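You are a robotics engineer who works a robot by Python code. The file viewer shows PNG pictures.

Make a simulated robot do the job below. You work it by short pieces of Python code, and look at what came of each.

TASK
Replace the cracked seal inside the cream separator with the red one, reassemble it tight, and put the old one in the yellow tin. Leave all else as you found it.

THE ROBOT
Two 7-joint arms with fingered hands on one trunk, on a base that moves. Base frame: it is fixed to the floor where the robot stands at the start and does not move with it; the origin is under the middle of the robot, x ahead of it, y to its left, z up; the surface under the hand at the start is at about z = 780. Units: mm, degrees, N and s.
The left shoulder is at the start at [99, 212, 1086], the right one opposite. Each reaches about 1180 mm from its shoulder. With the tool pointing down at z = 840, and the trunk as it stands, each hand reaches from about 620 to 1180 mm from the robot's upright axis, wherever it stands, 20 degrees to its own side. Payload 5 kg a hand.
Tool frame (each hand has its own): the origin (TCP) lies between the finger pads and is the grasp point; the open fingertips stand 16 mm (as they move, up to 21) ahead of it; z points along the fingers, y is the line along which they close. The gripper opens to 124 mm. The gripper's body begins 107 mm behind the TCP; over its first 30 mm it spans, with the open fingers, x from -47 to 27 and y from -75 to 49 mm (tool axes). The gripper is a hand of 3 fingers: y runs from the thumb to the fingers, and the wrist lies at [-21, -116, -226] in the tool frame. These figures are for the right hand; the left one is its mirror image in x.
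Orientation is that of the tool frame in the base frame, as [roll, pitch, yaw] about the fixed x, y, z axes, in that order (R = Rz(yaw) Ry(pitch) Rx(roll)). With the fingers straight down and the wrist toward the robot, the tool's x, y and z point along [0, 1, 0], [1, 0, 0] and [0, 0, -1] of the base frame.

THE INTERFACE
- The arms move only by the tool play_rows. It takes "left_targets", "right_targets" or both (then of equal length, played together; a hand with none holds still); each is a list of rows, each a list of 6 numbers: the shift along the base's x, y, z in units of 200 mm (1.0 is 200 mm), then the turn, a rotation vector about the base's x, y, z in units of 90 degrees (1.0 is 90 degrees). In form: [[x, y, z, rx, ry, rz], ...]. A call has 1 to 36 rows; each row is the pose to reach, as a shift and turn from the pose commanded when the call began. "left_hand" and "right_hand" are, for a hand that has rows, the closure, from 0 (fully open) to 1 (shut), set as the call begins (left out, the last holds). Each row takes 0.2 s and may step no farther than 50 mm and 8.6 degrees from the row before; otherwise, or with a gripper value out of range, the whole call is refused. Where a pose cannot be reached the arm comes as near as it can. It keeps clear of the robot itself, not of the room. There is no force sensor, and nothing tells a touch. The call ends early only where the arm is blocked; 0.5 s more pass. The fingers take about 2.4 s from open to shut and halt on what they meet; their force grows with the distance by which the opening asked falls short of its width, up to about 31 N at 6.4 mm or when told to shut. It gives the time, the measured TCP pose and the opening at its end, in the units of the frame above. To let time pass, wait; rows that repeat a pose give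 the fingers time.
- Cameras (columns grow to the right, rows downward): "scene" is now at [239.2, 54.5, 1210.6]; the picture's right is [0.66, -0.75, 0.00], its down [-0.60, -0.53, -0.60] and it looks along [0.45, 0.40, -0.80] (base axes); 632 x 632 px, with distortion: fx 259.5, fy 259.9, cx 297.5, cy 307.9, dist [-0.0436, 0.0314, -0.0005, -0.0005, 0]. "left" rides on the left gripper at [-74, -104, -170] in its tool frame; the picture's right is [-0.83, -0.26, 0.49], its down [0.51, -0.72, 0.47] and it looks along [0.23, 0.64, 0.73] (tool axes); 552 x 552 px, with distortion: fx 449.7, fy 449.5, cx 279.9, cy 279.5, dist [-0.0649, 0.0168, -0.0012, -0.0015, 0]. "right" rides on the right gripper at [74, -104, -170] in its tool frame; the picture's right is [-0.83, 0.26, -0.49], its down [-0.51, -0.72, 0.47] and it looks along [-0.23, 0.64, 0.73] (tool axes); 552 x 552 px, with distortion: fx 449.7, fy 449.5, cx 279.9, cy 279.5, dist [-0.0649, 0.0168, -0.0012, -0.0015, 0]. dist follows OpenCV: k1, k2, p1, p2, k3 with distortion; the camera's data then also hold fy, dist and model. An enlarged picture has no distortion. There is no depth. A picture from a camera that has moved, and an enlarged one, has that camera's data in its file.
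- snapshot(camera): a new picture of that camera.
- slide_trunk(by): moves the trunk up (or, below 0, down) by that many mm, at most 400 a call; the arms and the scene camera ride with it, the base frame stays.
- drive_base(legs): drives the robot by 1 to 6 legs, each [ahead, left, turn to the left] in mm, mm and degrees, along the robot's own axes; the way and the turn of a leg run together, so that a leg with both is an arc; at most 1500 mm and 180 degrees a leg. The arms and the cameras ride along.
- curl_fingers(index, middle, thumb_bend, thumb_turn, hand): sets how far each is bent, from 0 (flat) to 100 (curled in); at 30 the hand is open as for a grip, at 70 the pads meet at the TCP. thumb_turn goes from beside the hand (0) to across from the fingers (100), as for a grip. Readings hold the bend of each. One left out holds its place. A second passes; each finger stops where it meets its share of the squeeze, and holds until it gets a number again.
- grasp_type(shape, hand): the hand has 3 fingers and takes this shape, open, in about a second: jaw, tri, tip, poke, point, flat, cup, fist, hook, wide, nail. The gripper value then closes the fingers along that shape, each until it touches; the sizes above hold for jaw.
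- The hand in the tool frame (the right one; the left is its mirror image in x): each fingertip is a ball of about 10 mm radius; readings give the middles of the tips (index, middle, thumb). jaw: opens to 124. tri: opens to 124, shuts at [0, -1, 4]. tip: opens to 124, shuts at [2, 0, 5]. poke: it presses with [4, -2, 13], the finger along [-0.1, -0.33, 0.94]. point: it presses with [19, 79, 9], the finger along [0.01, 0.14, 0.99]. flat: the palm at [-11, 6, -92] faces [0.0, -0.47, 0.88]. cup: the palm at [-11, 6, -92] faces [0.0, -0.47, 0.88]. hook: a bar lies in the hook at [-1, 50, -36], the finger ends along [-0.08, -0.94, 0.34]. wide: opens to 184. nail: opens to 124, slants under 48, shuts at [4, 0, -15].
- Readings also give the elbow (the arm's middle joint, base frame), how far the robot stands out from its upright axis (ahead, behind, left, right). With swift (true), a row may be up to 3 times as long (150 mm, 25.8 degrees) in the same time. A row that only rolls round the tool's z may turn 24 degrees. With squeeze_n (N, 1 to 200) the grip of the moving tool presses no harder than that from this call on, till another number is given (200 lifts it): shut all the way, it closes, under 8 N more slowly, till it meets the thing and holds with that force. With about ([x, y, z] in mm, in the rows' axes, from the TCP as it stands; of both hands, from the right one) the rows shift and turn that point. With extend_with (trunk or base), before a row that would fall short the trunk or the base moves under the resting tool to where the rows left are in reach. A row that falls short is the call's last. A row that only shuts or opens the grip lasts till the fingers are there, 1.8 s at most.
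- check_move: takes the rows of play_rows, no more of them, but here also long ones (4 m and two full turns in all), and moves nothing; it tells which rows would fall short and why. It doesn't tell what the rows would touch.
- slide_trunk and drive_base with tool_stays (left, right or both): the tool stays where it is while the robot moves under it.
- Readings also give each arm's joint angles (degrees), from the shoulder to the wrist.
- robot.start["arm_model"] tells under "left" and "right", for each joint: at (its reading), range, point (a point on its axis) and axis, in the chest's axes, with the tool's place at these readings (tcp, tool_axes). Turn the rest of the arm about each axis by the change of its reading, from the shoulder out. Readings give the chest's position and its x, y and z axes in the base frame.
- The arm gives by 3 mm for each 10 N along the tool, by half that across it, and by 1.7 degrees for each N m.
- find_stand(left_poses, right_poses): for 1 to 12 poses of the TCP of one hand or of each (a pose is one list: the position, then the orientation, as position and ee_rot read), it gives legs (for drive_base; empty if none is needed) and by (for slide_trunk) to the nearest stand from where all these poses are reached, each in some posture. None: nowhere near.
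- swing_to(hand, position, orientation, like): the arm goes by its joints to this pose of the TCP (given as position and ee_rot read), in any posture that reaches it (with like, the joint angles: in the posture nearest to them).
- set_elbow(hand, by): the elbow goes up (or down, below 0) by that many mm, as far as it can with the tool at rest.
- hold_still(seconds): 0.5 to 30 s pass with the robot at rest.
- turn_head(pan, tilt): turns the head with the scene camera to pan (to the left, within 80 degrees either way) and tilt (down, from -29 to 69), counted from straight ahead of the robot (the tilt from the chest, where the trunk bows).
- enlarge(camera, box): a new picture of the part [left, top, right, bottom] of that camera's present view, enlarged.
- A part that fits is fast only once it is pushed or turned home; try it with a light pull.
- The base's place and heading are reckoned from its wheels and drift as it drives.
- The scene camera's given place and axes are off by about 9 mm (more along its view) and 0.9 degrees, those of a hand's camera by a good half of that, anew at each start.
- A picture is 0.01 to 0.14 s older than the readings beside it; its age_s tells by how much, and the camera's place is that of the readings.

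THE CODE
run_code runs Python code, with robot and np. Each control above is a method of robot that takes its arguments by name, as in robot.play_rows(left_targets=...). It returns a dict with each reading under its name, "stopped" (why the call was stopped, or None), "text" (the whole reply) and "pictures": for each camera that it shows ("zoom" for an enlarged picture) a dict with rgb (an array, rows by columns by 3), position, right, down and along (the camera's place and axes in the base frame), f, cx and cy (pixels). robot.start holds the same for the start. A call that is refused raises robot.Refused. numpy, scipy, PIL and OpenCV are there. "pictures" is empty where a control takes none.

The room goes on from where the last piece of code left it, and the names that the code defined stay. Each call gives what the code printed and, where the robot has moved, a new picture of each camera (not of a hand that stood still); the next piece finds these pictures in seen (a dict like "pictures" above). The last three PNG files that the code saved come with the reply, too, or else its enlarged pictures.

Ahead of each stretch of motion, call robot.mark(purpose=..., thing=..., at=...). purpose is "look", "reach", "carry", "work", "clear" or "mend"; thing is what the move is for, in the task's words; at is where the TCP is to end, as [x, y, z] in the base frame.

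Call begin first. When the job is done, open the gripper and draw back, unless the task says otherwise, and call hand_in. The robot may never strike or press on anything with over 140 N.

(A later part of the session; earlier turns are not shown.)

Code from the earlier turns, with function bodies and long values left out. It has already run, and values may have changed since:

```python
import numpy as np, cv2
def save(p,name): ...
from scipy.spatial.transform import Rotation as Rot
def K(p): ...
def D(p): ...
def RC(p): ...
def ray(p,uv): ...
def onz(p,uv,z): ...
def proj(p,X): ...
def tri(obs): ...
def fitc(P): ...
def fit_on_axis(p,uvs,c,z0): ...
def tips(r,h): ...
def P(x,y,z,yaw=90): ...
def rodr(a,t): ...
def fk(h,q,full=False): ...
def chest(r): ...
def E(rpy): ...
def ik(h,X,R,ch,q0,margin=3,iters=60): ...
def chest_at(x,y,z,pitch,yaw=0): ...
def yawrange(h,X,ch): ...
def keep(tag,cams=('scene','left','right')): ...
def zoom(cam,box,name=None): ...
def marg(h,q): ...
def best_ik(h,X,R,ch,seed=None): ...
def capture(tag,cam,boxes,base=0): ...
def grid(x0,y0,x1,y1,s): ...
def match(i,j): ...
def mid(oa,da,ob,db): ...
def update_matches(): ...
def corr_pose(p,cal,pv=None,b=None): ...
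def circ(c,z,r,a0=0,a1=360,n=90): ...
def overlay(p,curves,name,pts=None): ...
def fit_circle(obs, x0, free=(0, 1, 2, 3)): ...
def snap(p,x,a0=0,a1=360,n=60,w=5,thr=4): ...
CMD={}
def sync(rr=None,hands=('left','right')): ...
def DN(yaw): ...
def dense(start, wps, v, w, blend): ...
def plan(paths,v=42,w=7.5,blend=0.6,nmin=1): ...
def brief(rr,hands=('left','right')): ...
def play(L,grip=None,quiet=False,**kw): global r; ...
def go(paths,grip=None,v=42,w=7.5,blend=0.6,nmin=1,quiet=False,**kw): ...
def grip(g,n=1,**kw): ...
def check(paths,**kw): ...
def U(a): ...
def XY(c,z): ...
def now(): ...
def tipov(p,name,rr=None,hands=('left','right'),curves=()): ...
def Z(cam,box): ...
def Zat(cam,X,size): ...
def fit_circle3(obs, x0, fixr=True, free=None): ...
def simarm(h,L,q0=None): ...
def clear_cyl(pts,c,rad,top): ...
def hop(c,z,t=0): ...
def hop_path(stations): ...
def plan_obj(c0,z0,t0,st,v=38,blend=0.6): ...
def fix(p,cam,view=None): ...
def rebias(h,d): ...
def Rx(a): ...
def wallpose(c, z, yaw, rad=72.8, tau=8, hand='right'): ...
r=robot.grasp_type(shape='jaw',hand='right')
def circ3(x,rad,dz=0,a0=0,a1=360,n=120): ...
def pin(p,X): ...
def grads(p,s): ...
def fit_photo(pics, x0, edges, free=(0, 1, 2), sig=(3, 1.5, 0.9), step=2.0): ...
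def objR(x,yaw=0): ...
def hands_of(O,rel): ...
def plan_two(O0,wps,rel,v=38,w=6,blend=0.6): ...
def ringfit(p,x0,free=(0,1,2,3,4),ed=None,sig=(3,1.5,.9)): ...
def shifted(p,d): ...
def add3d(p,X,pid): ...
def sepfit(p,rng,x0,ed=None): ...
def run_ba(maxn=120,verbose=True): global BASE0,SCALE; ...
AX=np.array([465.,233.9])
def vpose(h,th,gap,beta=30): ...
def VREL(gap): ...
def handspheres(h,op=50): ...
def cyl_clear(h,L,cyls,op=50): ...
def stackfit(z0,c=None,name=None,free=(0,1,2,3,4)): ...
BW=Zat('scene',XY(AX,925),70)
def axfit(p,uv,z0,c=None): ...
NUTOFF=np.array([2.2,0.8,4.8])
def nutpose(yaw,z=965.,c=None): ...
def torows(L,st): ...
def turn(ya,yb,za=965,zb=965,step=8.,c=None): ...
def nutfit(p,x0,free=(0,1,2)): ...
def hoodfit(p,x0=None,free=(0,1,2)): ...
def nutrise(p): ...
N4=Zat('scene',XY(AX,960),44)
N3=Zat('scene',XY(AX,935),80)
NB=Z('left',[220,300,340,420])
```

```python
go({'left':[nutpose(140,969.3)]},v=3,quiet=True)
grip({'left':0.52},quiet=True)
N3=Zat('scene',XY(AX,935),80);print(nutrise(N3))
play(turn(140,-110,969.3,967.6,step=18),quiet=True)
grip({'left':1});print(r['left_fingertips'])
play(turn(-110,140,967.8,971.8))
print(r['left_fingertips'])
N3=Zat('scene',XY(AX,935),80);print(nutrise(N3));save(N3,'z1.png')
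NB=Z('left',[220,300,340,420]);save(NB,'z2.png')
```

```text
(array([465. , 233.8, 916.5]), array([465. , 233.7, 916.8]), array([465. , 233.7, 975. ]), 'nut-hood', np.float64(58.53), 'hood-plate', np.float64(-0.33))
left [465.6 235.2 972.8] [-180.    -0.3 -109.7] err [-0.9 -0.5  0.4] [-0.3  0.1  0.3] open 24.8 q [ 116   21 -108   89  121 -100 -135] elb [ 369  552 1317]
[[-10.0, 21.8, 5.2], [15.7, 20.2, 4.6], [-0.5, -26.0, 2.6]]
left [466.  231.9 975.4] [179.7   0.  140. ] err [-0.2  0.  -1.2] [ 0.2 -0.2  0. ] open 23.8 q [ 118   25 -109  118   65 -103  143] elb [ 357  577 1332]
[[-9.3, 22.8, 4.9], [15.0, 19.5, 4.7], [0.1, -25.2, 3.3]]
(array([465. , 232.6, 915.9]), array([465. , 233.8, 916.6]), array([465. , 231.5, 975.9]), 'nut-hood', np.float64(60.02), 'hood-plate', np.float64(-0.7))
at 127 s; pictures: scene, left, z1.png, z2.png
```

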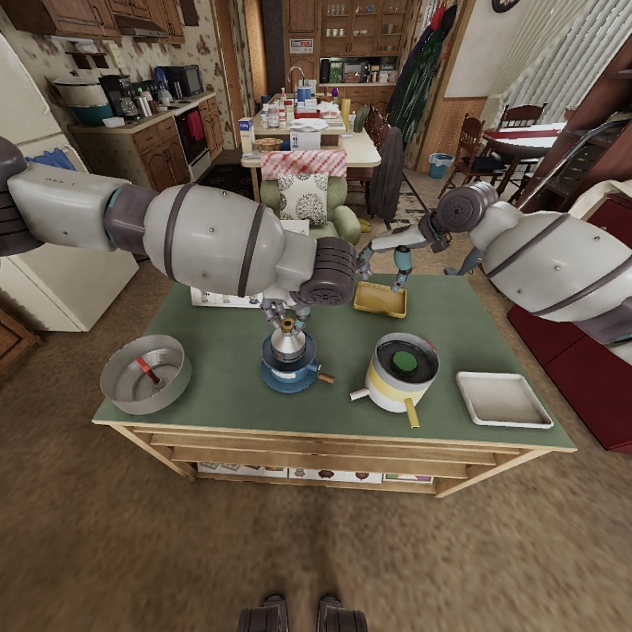

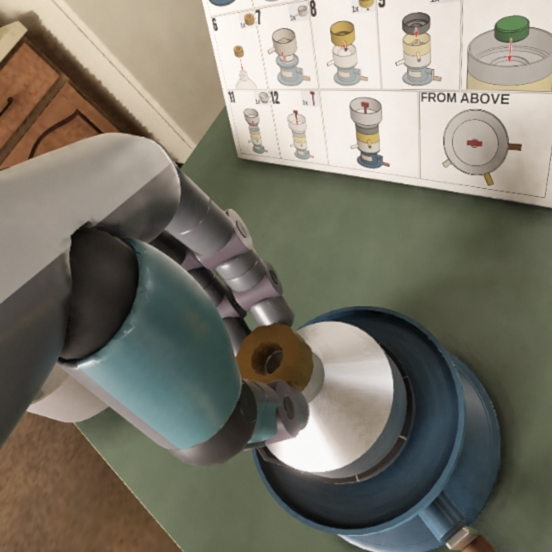

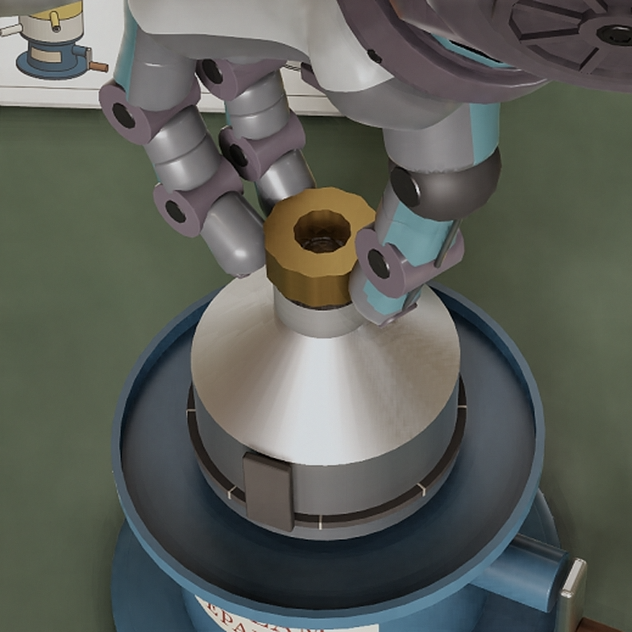

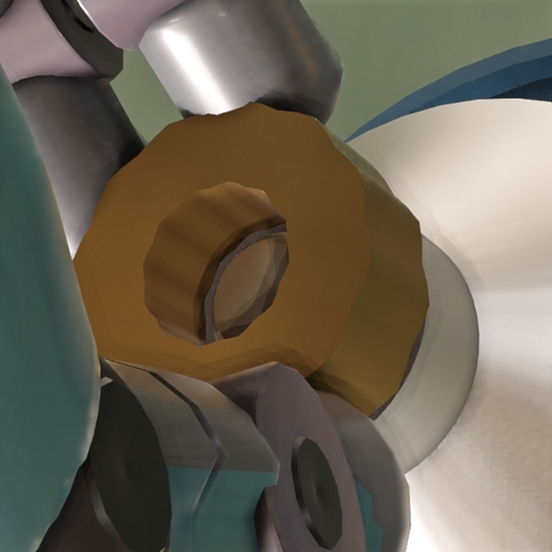

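```python
go({'left':[nutpose(140,975,AX+[0,1])]},v=2)
N3=Zat('scene',XY(AX,935),80);save(N3,'z1.png')
print(fit_photo([N3],[*AX,917],[(44,0,(90,270))],(1,2),sig=(5,3,1.5,.9)),fit_photo([N3],[*AX,979],[(18,0),(8.8,0)],(1,2),sig=(5,3,1.5,.9)))
NB=Z('left',[220,300,340,420]);save(NB,'z2.png')
```

```text
left [467.2 232.9 977.3] [179.8   0.  140. ] err [ 1.   0.  -2.5] [ 0.2 -0.1 -0. ] open 23.2 q [ 118   25 -109  117   65 -103  143] elb [ 356  581 1334]
(array([465. , 232.8, 920. ,   0. ,   0. ,   0. ]), np.float64(0.717)) (array([465. , 231.9, 980.3,   0. ,   0. ,   0. ]), np.float64(2.215))
at 128 s; pictures: scene, left, z1.png, z2.png
```

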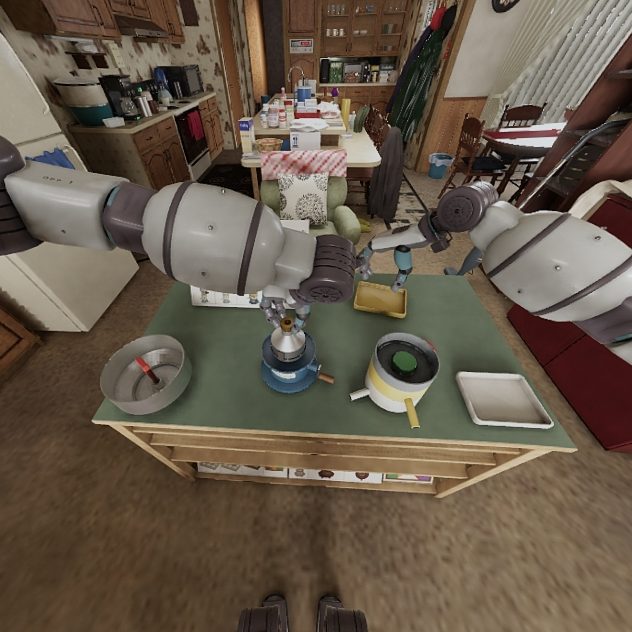

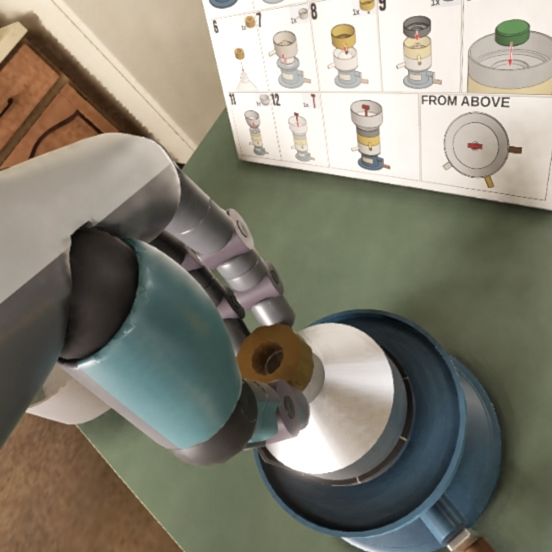

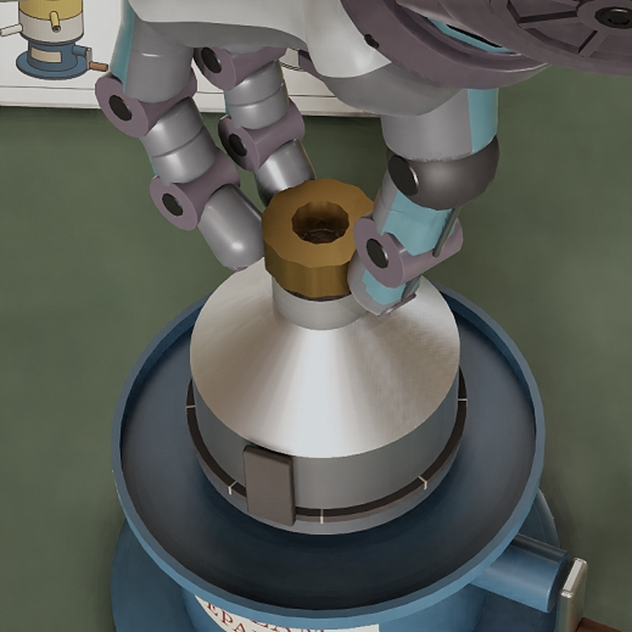

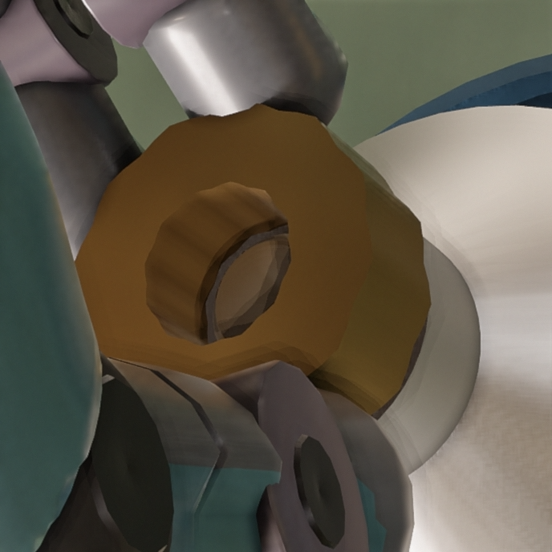

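```python
def hoodnut(zn):
    N3=Zat('scene',XY(AX,935),80);save(N3,'z1.png')
    a_=fit_photo([N3],[*AX,917],[(44,0,(90,270))],(1,2),sig=(5,3,1.5,.9))[0];b_=fit_photo([N3],[*AX,zn],[(18,0),(8.8,0)],(1,2),sig=(5,3,1.5,.9))[0]
    print('hood',a_[:3],'nut',b_[:3],'diff',round(b_[2]-a_[2],1));save(Z('left',[220,300,340,420]),'z2.png')
def unscrew_stroke(zn):
    # zn: height of the nut's middle before the stroke
    go({'left':[nutpose(140,zn+1.8,AX+[0,1])]},v=3,quiet=True)
    grip({'left':0.55},quiet=True)
    play(turn(140,-110,zn+1.8,zn,step=20),quiet=True)
    grip({'left':1},quiet=True)
    play(turn(-110,140,zn+0.3,zn+6,c=AX+[0,.5]))
    hoodnut(zn+11)
unscrew_stroke(969.0)
```

```text
left [466.  232.3 977.9] [-179.9    0.2  140. ] err [-0.2 -0.1 -1.9] [-0.2 -0.1 -0. ] open 22.0 q [ 118   25 -108  118   65 -103  143] elb [ 356  585 1333]
hood [465.  233.8 913.6] nut [465.  233.9 974.3] diff 60.7
at 144 s; pictures: scene, z1.png, z2.png
```

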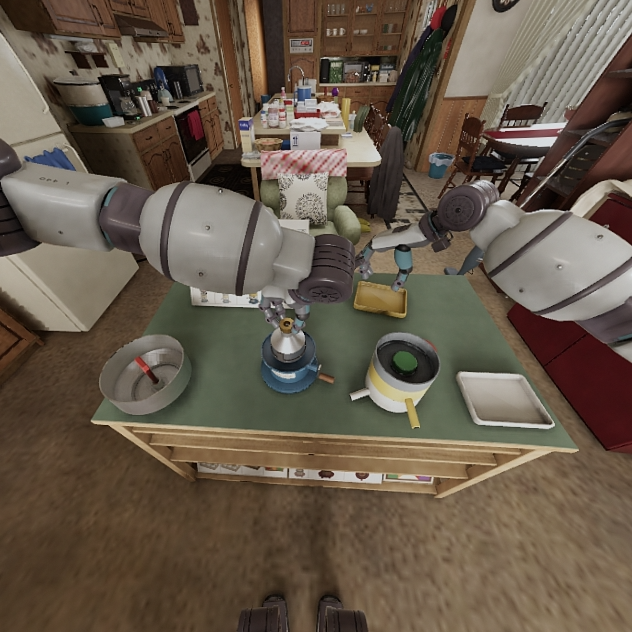

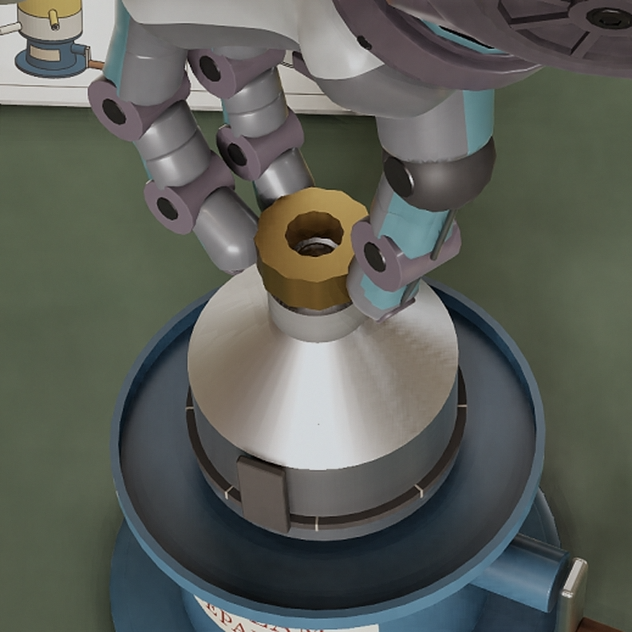

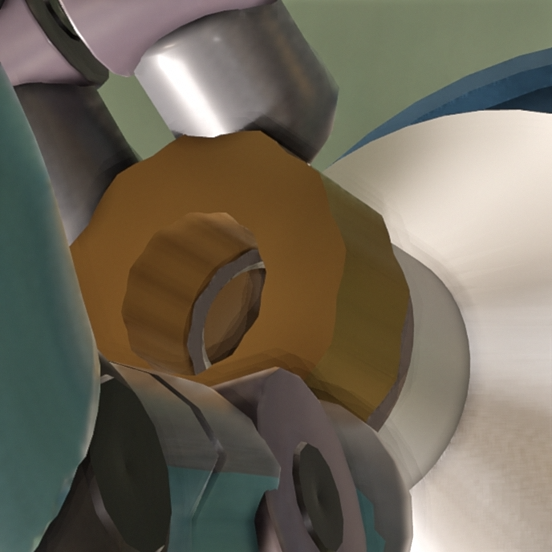

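```python
PL=[(73.9,0),(70.6,0)]
def two_views(cam='left',size=260,zc=925,ssize=85):
    ps=[Zat('scene',XY(AX,zc),ssize),Zat(cam,XY(AX,900),size)];out=[]
    for p in ps:
        x,s=fit_photo([p],[*AX,875],PL,(0,1) if p['cam']=='scene' else (0,1,2),sig=(4,2,1));print(p['cam'],'plate',x[:3],s);out.append(shifted(p,XY(AX,875)-x[:3]))
    return out
ps=two_views(size=300)
xh,s=fit_photo(ps,[*AX,916],[(44,0),(46.8,-28.5,'near'),(15.9,28.4,'near')],(0,1,2,3,4),sig=(5,3,1.5,.9));print('hood',xh,s)
xn,s=fit_photo(ps,[*AX,978],[(18,0),(8.8,0),(17.9,-14.4,'near')],(0,1,2,3,4),sig=(4,2,1));print('nut',xn,s)
for p,n in zip(ps,('z1.png','z2.png')): overlay(p,[circ3(xh,44),circ3(xn,18),circ3(xn,18,-14.4),circ3(xh,15.9,42),circ3([*AX,875,0,0],73.9)],n)
```

```text
scene plate [465.3 233.9 875. ] 1.997
left plate [467.3 234.1 874.1] 2.04
hood [463.4 233.7 917.1  -2.7  -0.2   0. ] 4.261
nut [460.9 233.6 978.7  -2.1   0.3   0. ] 4.775
at 144 s; pictures: z1.png, z2.png
```

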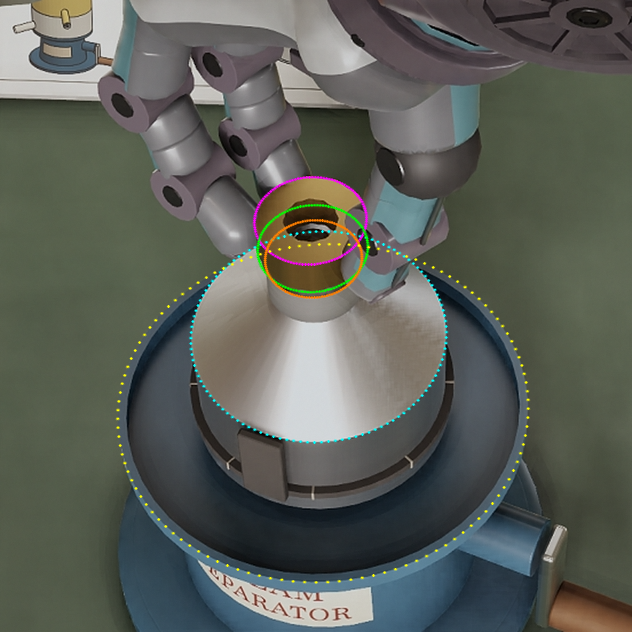

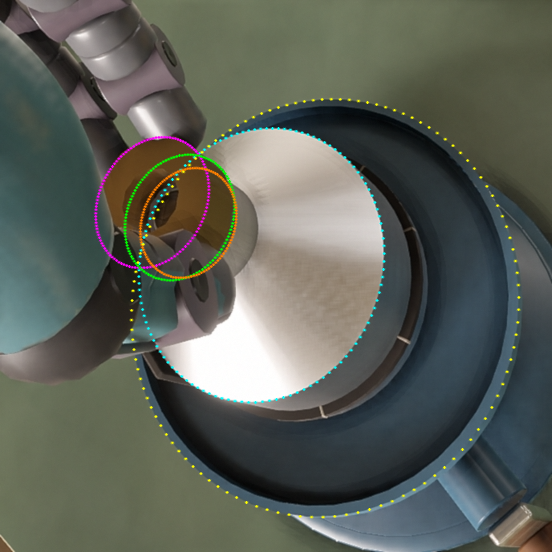

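```python
go({'left':[nutpose(140,972,AX+[2.5,0.5])]},v=3,quiet=True)
grip({'left':0.55},quiet=True)
def bowlstate(cam='left',zn=978):
    ps=two_views(cam,size=300)
    xh,s=fit_photo(ps,[*AX,916],[(44,0),(46.8,-28.5,'near'),(15.9,28.4,'near')],(0,1,2,3,4),sig=(5,3,1.5,.9));print('hood',xh,s)
    xn,s=fit_photo(ps,[*AX,zn],[(18,0),(8.8,0),(17.9,-14.4,'near')],(0,1,2,3,4),sig=(5,3,2,1));print('nut',xn,s,'rise',round(np.linalg.norm(xn[:3]-xh[:3])-56,1))
    for p,n in zip(ps,('z1.png','z2.png')): overlay(p,[circ3(xh,44),circ3(xn,18),circ3(xn,18,-14.4)],n)
    return xh,xn
bowlstate()
play(turn(140,-110,972,970.6,step=20),quiet=True)
grip({'left':1});print(r['left_fingertips'])
play(turn(-110,140,970.8,976,c=AX+[0.5,.5]));print(r['left_fingertips'])
bowlstate(zn=981)
```

```text
scene plate [465.4 233.8 875. ] 1.978
left plate [468.2 237.4 867.5] 1.538
hood [464.6 233.5 915.9  -0.4   0.1   0. ] 3.398
nut [463.5 233.4 979.    0.2  -0.9   0. ] 4.872 rise 7.0
Traceback (most recent call last):
  File "code66", line 11, in <module>
    play(turn(140,-110,972,970.6,step=20),quiet=True)
    ~~~~^^^^^^^^^^^^^^^^^^^^^^^^^^^^^^^^^^^^^^^^^^^^^
  File "code17", line 47, in play
    r=robot.play_rows(**a)
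Refused: row 1 steps farther than a row can; nothing moved
at 147 s; pictures: scene, left, z1.png, z2.png
```

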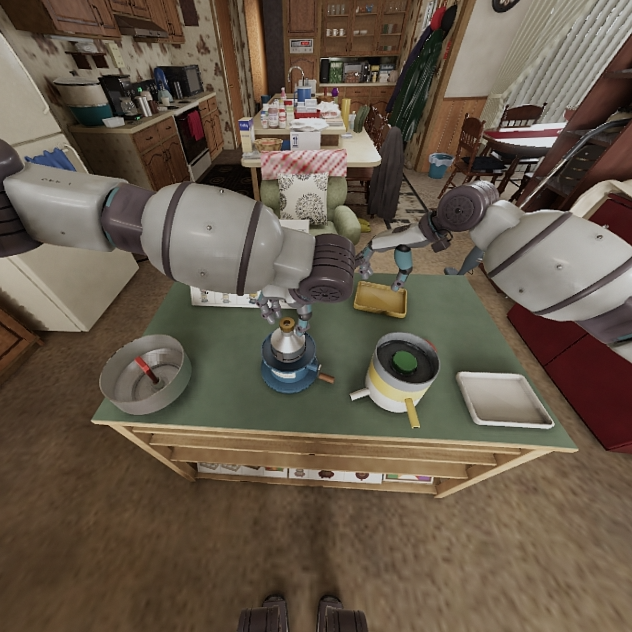

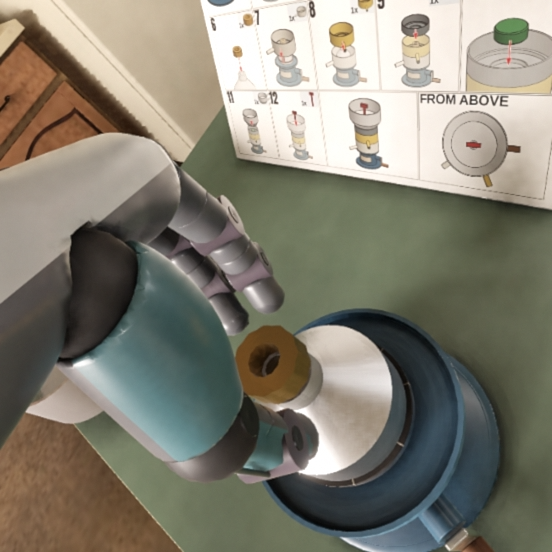

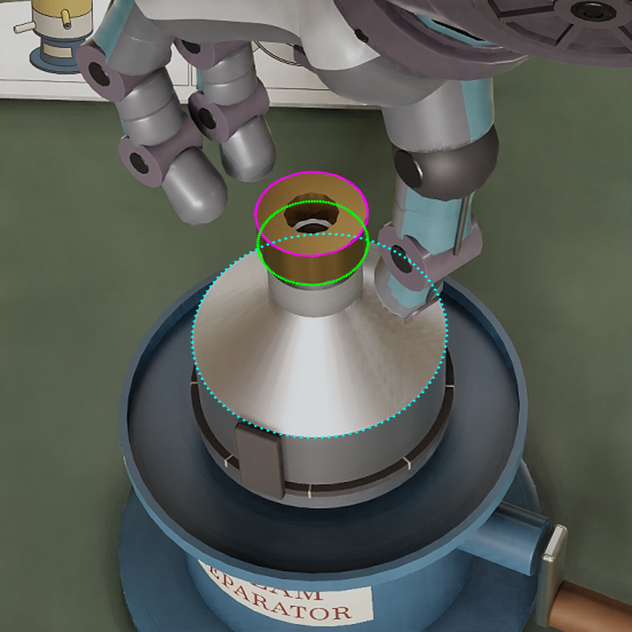

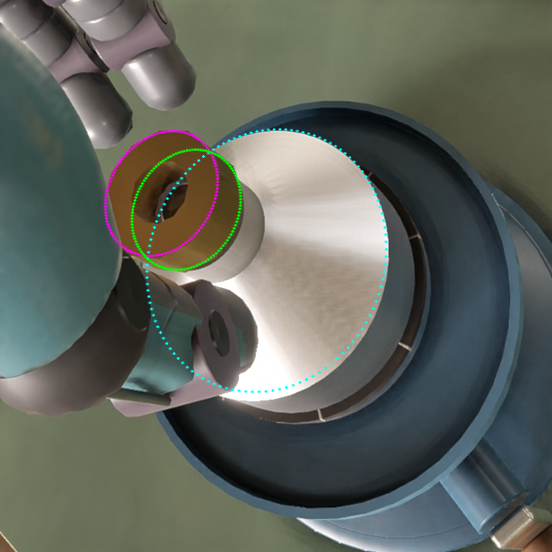

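```python
def turn(ya,yb,zb,step=8.,c=None):
    X,R=CMD['left'];N0=X+R@NUTOFF;N1=XY(AX if c is None else c,zb)
    n=int(np.ceil(abs(yb-ya)/step))+1;w_=np.ones(n);w_[0]=w_[-1]=0.5;s=np.cumsum(w_)/w_.sum()
    return {'left':[nutpose(ya+(yb-ya)*k,(N0+(N1-N0)*k)[2],(N0+(N1-N0)*k)[:2]) for k in s]}
def two_views(cam='left',size=260,zc=925,ssize=85):
    ps=[Zat('scene',XY(AX,zc),ssize),Zat(cam,XY(AX,900),size)];out=[]
    for p in ps:
        best=None
        for d in ([0,0],[2,0],[-2,0],[0,2],[0,-2]):
            x,s=fit_photo([p],[*(AX+d),875],PL,(0,1),sig=(2,1))
            if best is None or s>best[1]:best=(x,s)
        x,s=best
        if p['cam']!='scene': x,s=fit_photo([p],x[:3],PL,(0,1,2),sig=(1,))
        print(p['cam'],'plate',x[:3],s);out.append(shifted(p,XY(AX,875)-x[:3]))
    return out
play(turn(140,-110,970.6,step=20),quiet=True)
grip({'left':1});print(r['left_fingertips'])
play(turn(-110,140,976,c=AX+[1.5,.5]));print(r['left_fingertips'])
bowlstate(zn=981)
```

```text
left [463.8 234.8 977.3] [ 180.    -0.2 -110.2] err [-2.7 -0.9  1.9] [-0.2  0.1 -0.2] open 29.0 q [ 116   22 -107   90  121 -100 -134] elb [ 367  554 1321]
[[-9.0, 23.5, 4.9], [14.8, 17.8, 4.9], [-0.5, -30.3, 3.6]]
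left [465.7 231.7 981.6] [179.9   0.1 140.1] err [-2.  -0.7  0.8] [ 0.  -0.1  0.1] open 24.5 q [ 117   25 -108  117   65 -104  142] elb [ 354  582 1328]
[[-8.6, 19.6, 5.2], [16.2, 17.5, 3.9], [-1.7, -26.7, 2.6]]
scene plate [465.4 233.9 875. ] 1.999
left plate [467.5 234.3 874.2] 2.025
hood [465.  233.6 915.7  -0.2  -0.1   0. ] 4.252
nut [463.9 231.6 981.7   1.    0.1   0. ] 3.504 rise 10.0
at 160 s; pictures: scene, left, z1.png, z2.png
```

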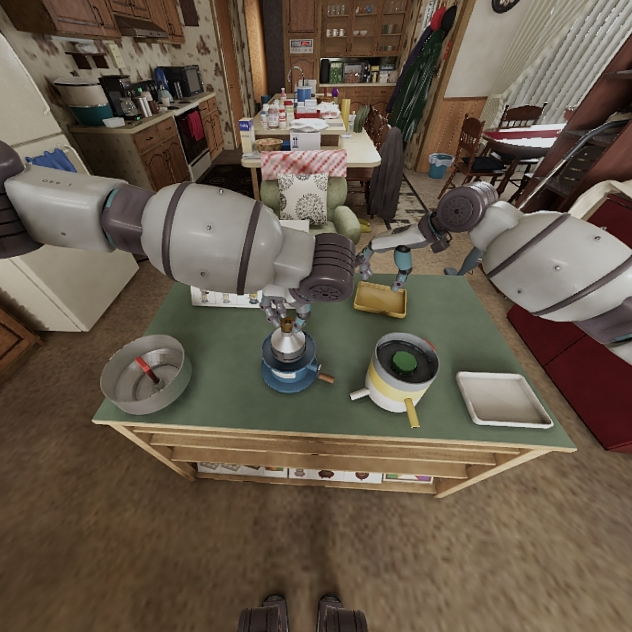

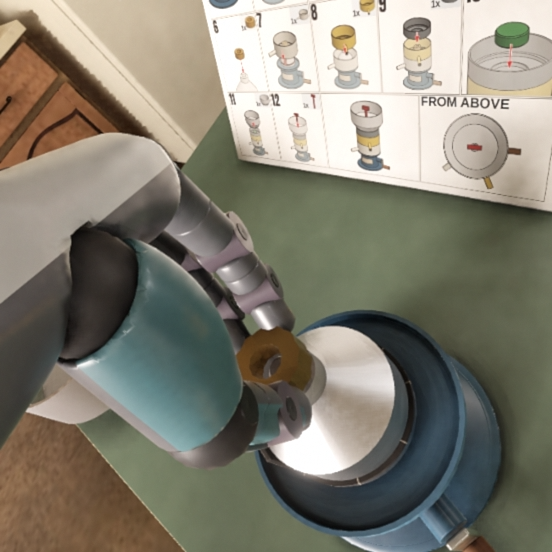

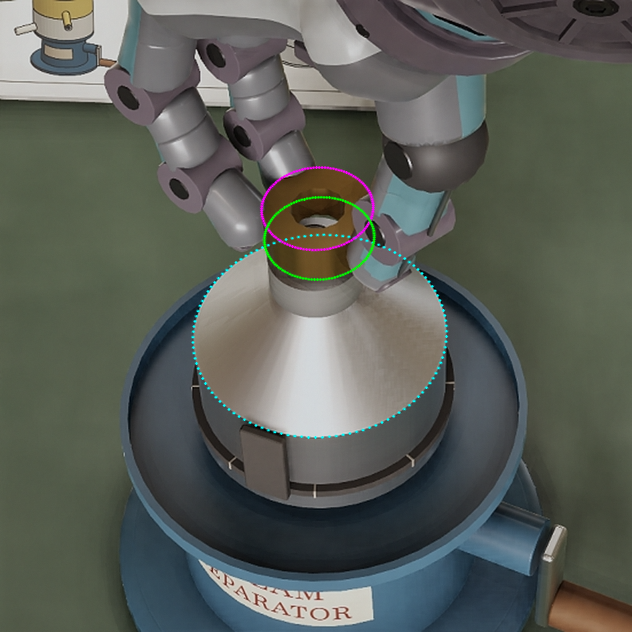

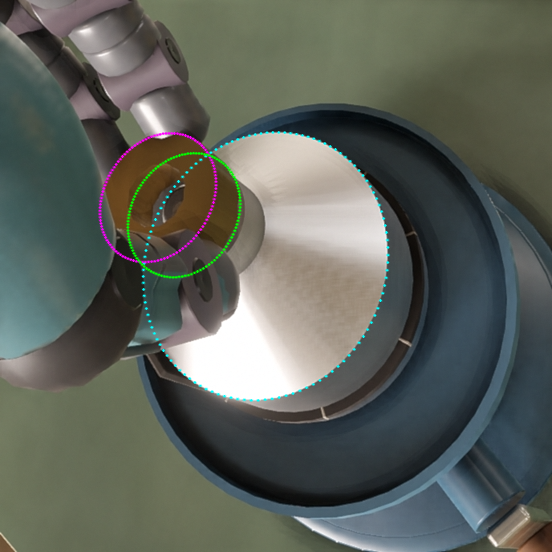

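```python
NUTIN=dict(cmd=CMD['left'],top=np.array([463.9,231.6,981.7]),pic=Z('left',[220,300,340,420]))
HOFF=np.array([-2.6,-1.2,4.8])
def hoodpose(c,z,yaw=140):
    R=DN(yaw);return (XY(c,z)-R@HOFF,R)
PARKL=(np.array([345.,410,1035]),DN(80))
X0=CMD['left'][0]
robot.mark(purpose='carry',thing='brass nut',at=[345,410,1035])
go({'left':[(X0+[0,0,30],DN(140),14),(np.array([420,320,1035]),DN(112)),PARKL]},grip={'left':1},squeeze_n=18)
robot.mark(purpose='reach',thing='bowl hood',at=list(map(float,hoodpose(AX,952)[0])))
go({'right':[(np.array([490,190,1030]),DN(140)),hoodpose(AX,1000)]},grip={'right':0.52})
H1=Zat('scene',XY(AX,960),100);tipov(H1,'z1.png',hands=['right'],curves=[circ(AX,957.8,15.9)])
H2=Zat('right',XY(AX,940),260);tipov(H2,'z2.png',hands=['right'],curves=[circ(AX,957.8,15.9),circ(AX,915.8,44)])
H3=Zat('left',XY(AX,920),200);overlay(H3,[circ(AX,957.8,15.9),circ(AX,915.8,44)],'z3.png')
for p in (H1,H2,H3): print(fit_photo([p],[*AX,915.8],[(44,0),(15.9,42),(73.9,-41.2),(70.6,-41.2)],(0,1),sig=(4,2,1)))
```

```text
left [ 377.1  368.5 1036.2] [-179.8   -0.1   94.4] err [ 32.1 -41.5   1.2] [ 0.1  0.2 14.4] open 25.2 q [ 129   59 -116  144   49  -78   96] elb [ 176  805 1365]
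right [ 464.9  236.7 1005.1] [179.8  -0.1 140. ] err [1.1 0.2 0.3] [ 0.2 -0.1 -0. ] open 60.4 q [ 75  33 -56 120  54 -79  22] elb [ 258 -247 1065]
(array([465.3, 233.6, 915.8,   0. ,   0. ,   0. ]), np.float64(4.52))
(array([464.7, 232.5, 915.8,   0. ,   0. ,   0. ]), np.float64(2.841))
(array([465.4, 233. , 915.8,   0. ,   0. ,   0. ]), np.float64(3.332))
at 164 s; pictures: scene, right, left, z1.png, z2.png, z3.png
```

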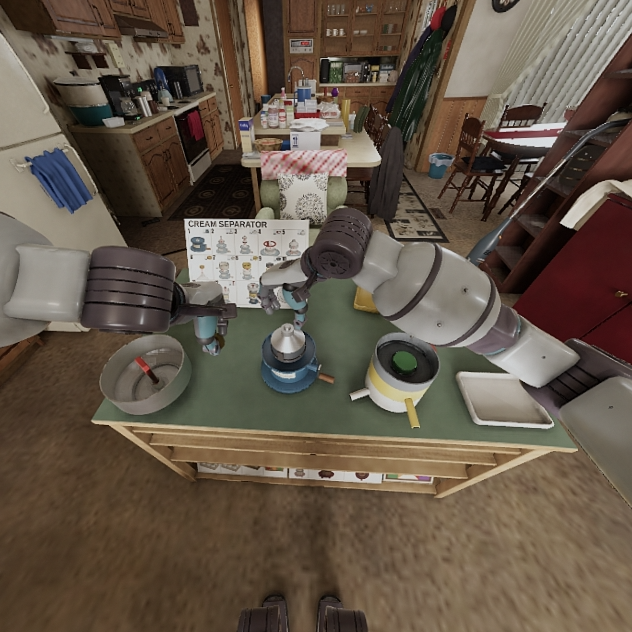

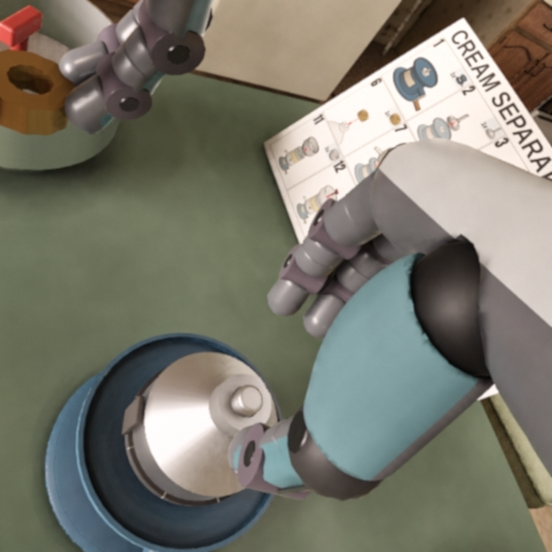

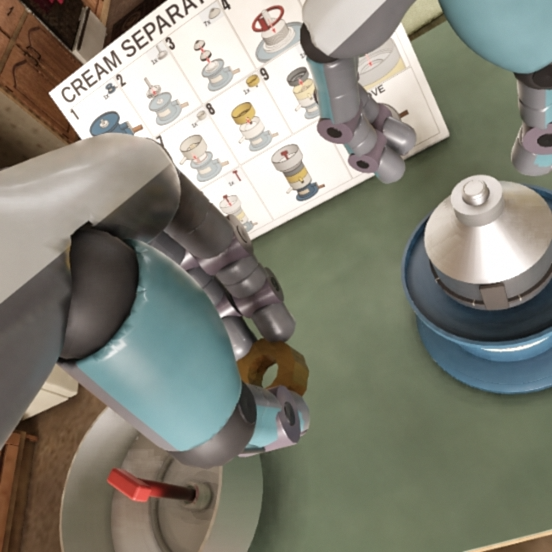

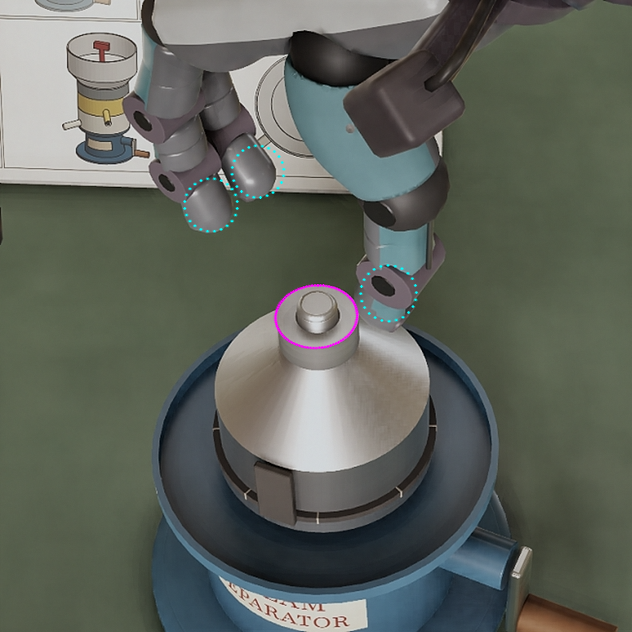

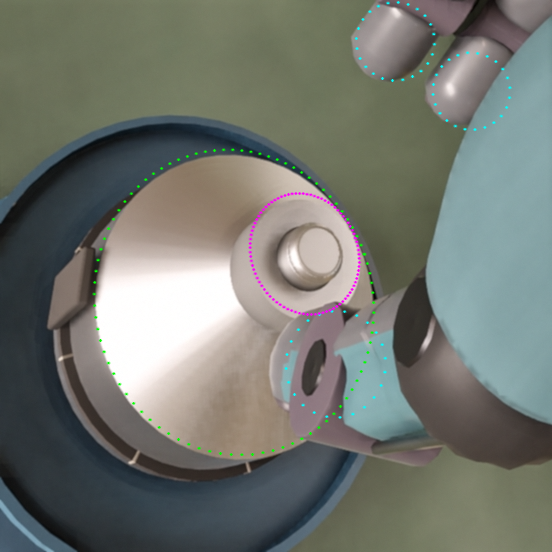

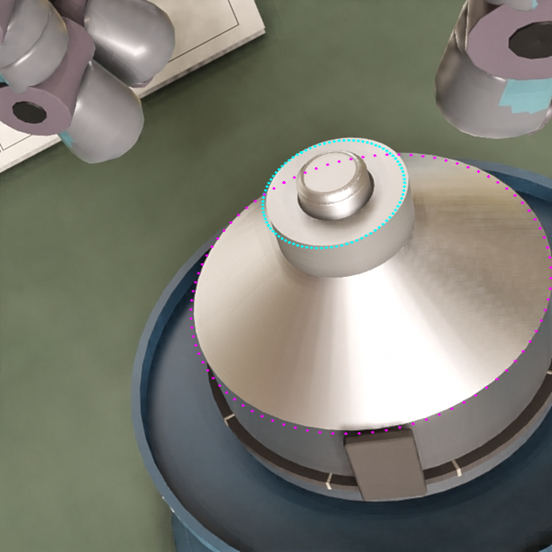

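```python
sync(r,['left'])
def play(L,grip=None,quiet=False,**kw):
    global r
    n=len(next(iter(L.values())));k=0
    while k<n:
        m=min(36,n-k);a=dict(kw)
        for h in L:
            a[h+'_targets']=torows(L[h][k:k+m],CMD[h])
            if grip and h in grip and k==0:a[h+'_hand']=float(grip[h])
        r=robot.play_rows(**a)
        for h in L:CMD[h]=L[h][k+m-1]
        short=any(np.linalg.norm(np.array(r[h+'_position'])-CMD[h][0])>15 or np.degrees(Rot.from_matrix(E(r[h+'_ee_rot'])@CMD[h][1].T).magnitude())>5 for h in L)
        if r.get('stopped') or short or 'short' in r['text']:
            print(r['text']);brief(r,tuple(L));sync(r,tuple(L));raise RuntimeError('stopped/short: '+str(r['stopped']))
        k+=m
    if not quiet:brief(r,tuple(L))
    return r
AXH=AX+[-0.5,-0.8]
go({'right':[hoodpose(AXH,952)]},v=16)
grip({'right':1},squeeze_n=20);print(r['right_fingertips'])
HE=[(44,0),(15.9,42),(43.4,-28.2,'near'),(15.9,28.4,'near')]
def hoodfit(z,c=None,cams=('scene','left','right'),names=('z1.png','z2.png','z3.png')):
    c=AX if c is None else c
    ps=[Zat(k,XY(c,z+5),{'scene':90,'left':220,'right':260}[k]) for k in cams]
    x,s=fit_photo(ps[:2],[*c,z],HE,(0,1,2,3,4),sig=(6,3,1.5,.9));print('hood',x,s)
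    for p,n in zip(ps,names): overlay(p,[circ3(x,44),circ3(x,15.9,42),circ3(x,43.4,-28.2)],n)
    return x
hoodfit(915.8)
robot.mark(purpose='carry',thing='bowl hood',at=list(map(float,hoodpose([600,70],845)[0])))
go({'right':[hoodpose(AXH,992)]},v=10)
hoodfit(955.8)
```

```text
right [462.9 236.4 957. ] [179.8  -0.1 140. ] err [-0.4  0.7  0.2] [ 0.2 -0.1 -0. ] open 60.4 q [ 72  34 -58 119  50 -76  20] elb [ 238 -251 1040]
right [462.7 236.2 957.1] [179.8  -0.1 140. ] err [-0.6  0.5  0.3] [ 0.2 -0.1 -0. ] open 23.3 q [ 72  34 -58 119  50 -76  20] elb [ 238 -251 1040]
[[8.8, 18.0, 5.1], [-16.4, 21.9, 4.7], [0.3, -23.3, 2.6]]
hood [465.9 233.5 916.2   0.4   0.1   0. ] 6.135
right [463.5 235.5 997.7] [179.8  -0.1 140. ] err [ 0.2 -0.2  0.9] [ 0.2 -0.1 -0. ] open 22.5 q [ 75  33 -57 120  54 -78  21] elb [ 252 -252 1062]
hood [466.4 231.8 955.9   1.5  -0.7   0. ] 5.063
at 170 s; pictures: scene, right, z1.png, z2.png, z3.png
```

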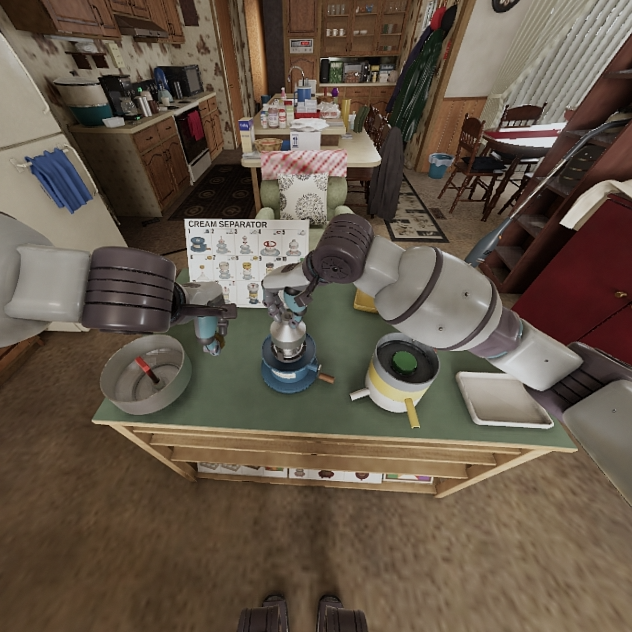

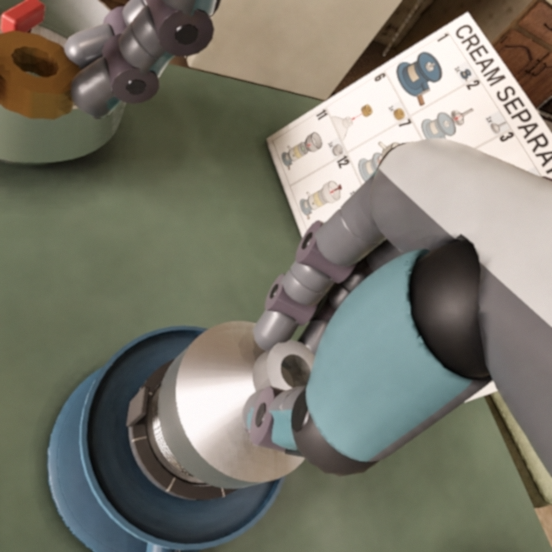

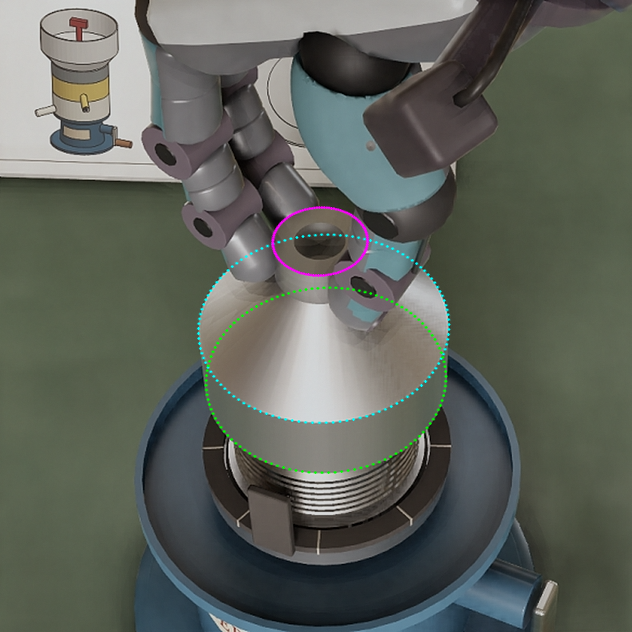

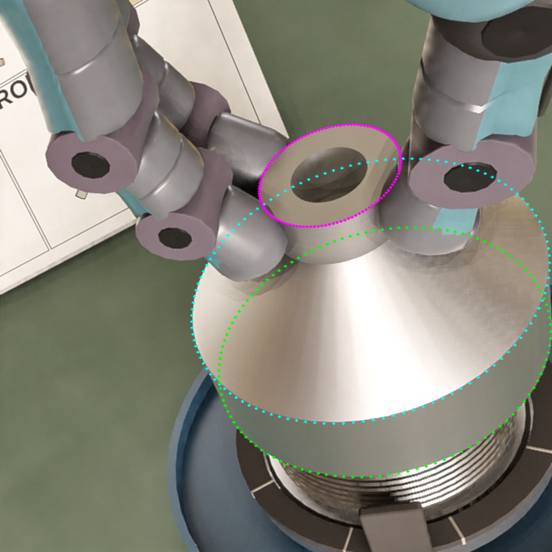

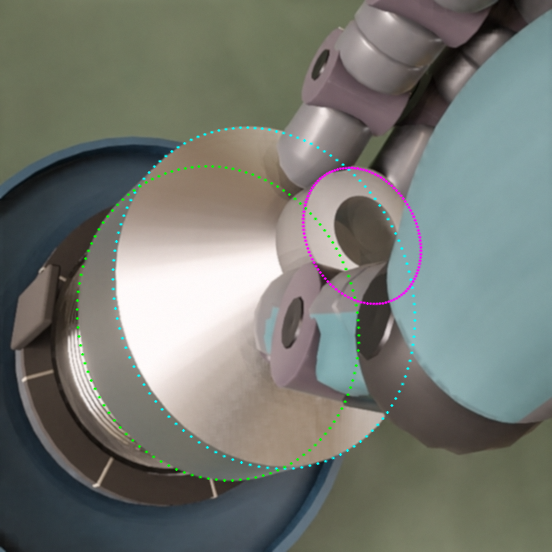

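```python
HD=np.array([610.,80.])
Pp={'right':[hoodpose(AXH,1058)+(24,),hoodpose([560,130],1045),hoodpose(HD,940),hoodpose(HD,865),hoodpose(HD,843.5)+(8,)]}
L=plan(Pp,v=36)
print([np.round(X-[AX[0],AX[1],0]).astype(int).tolist() for X,R in L['right'][:8]])
rr=check(Pp,v=36)
if 'every row' in rr['text']:
    play(L)
    hoodfit(807.5,HD,cams=('scene','right'),names=('z1.png',))
    D1=Zat('scene',XY(AX,915),64);save(D1,'z2.png')
    D2=Zat('left',XY(AX,915),170);save(D2,'z3.png')
```

```text
[[-2, 2, 1003], [-2, 2, 1022], [-1, 1, 1044], [8, -9, 1058], [29, -31, 1059], [53, -57, 1055], [77, -83, 1051], [97, -104, 1037]]
17 rows: every row is in reach
right fingertips at the last pose, as now bent (base frame): [[613.0, 102.0, 845.0], [634.0, 90.0, 844.0], [595.0, 66.0, 846.0]]
right [609.2  83.1 851.9] [179.8  -0.1 140. ] err [0.4 0.5 3.6] [ 0.2 -0.1 -0. ] open 22.6 q [ 68  39 -53  94  63 -60  -9] elb [ 204 -293 1041]
hood [612.6  79.7 808.2   2.4  -0.4   0. ] 4.883
at 174 s; pictures: scene, right, z1.png, z2.png, z3.png
```

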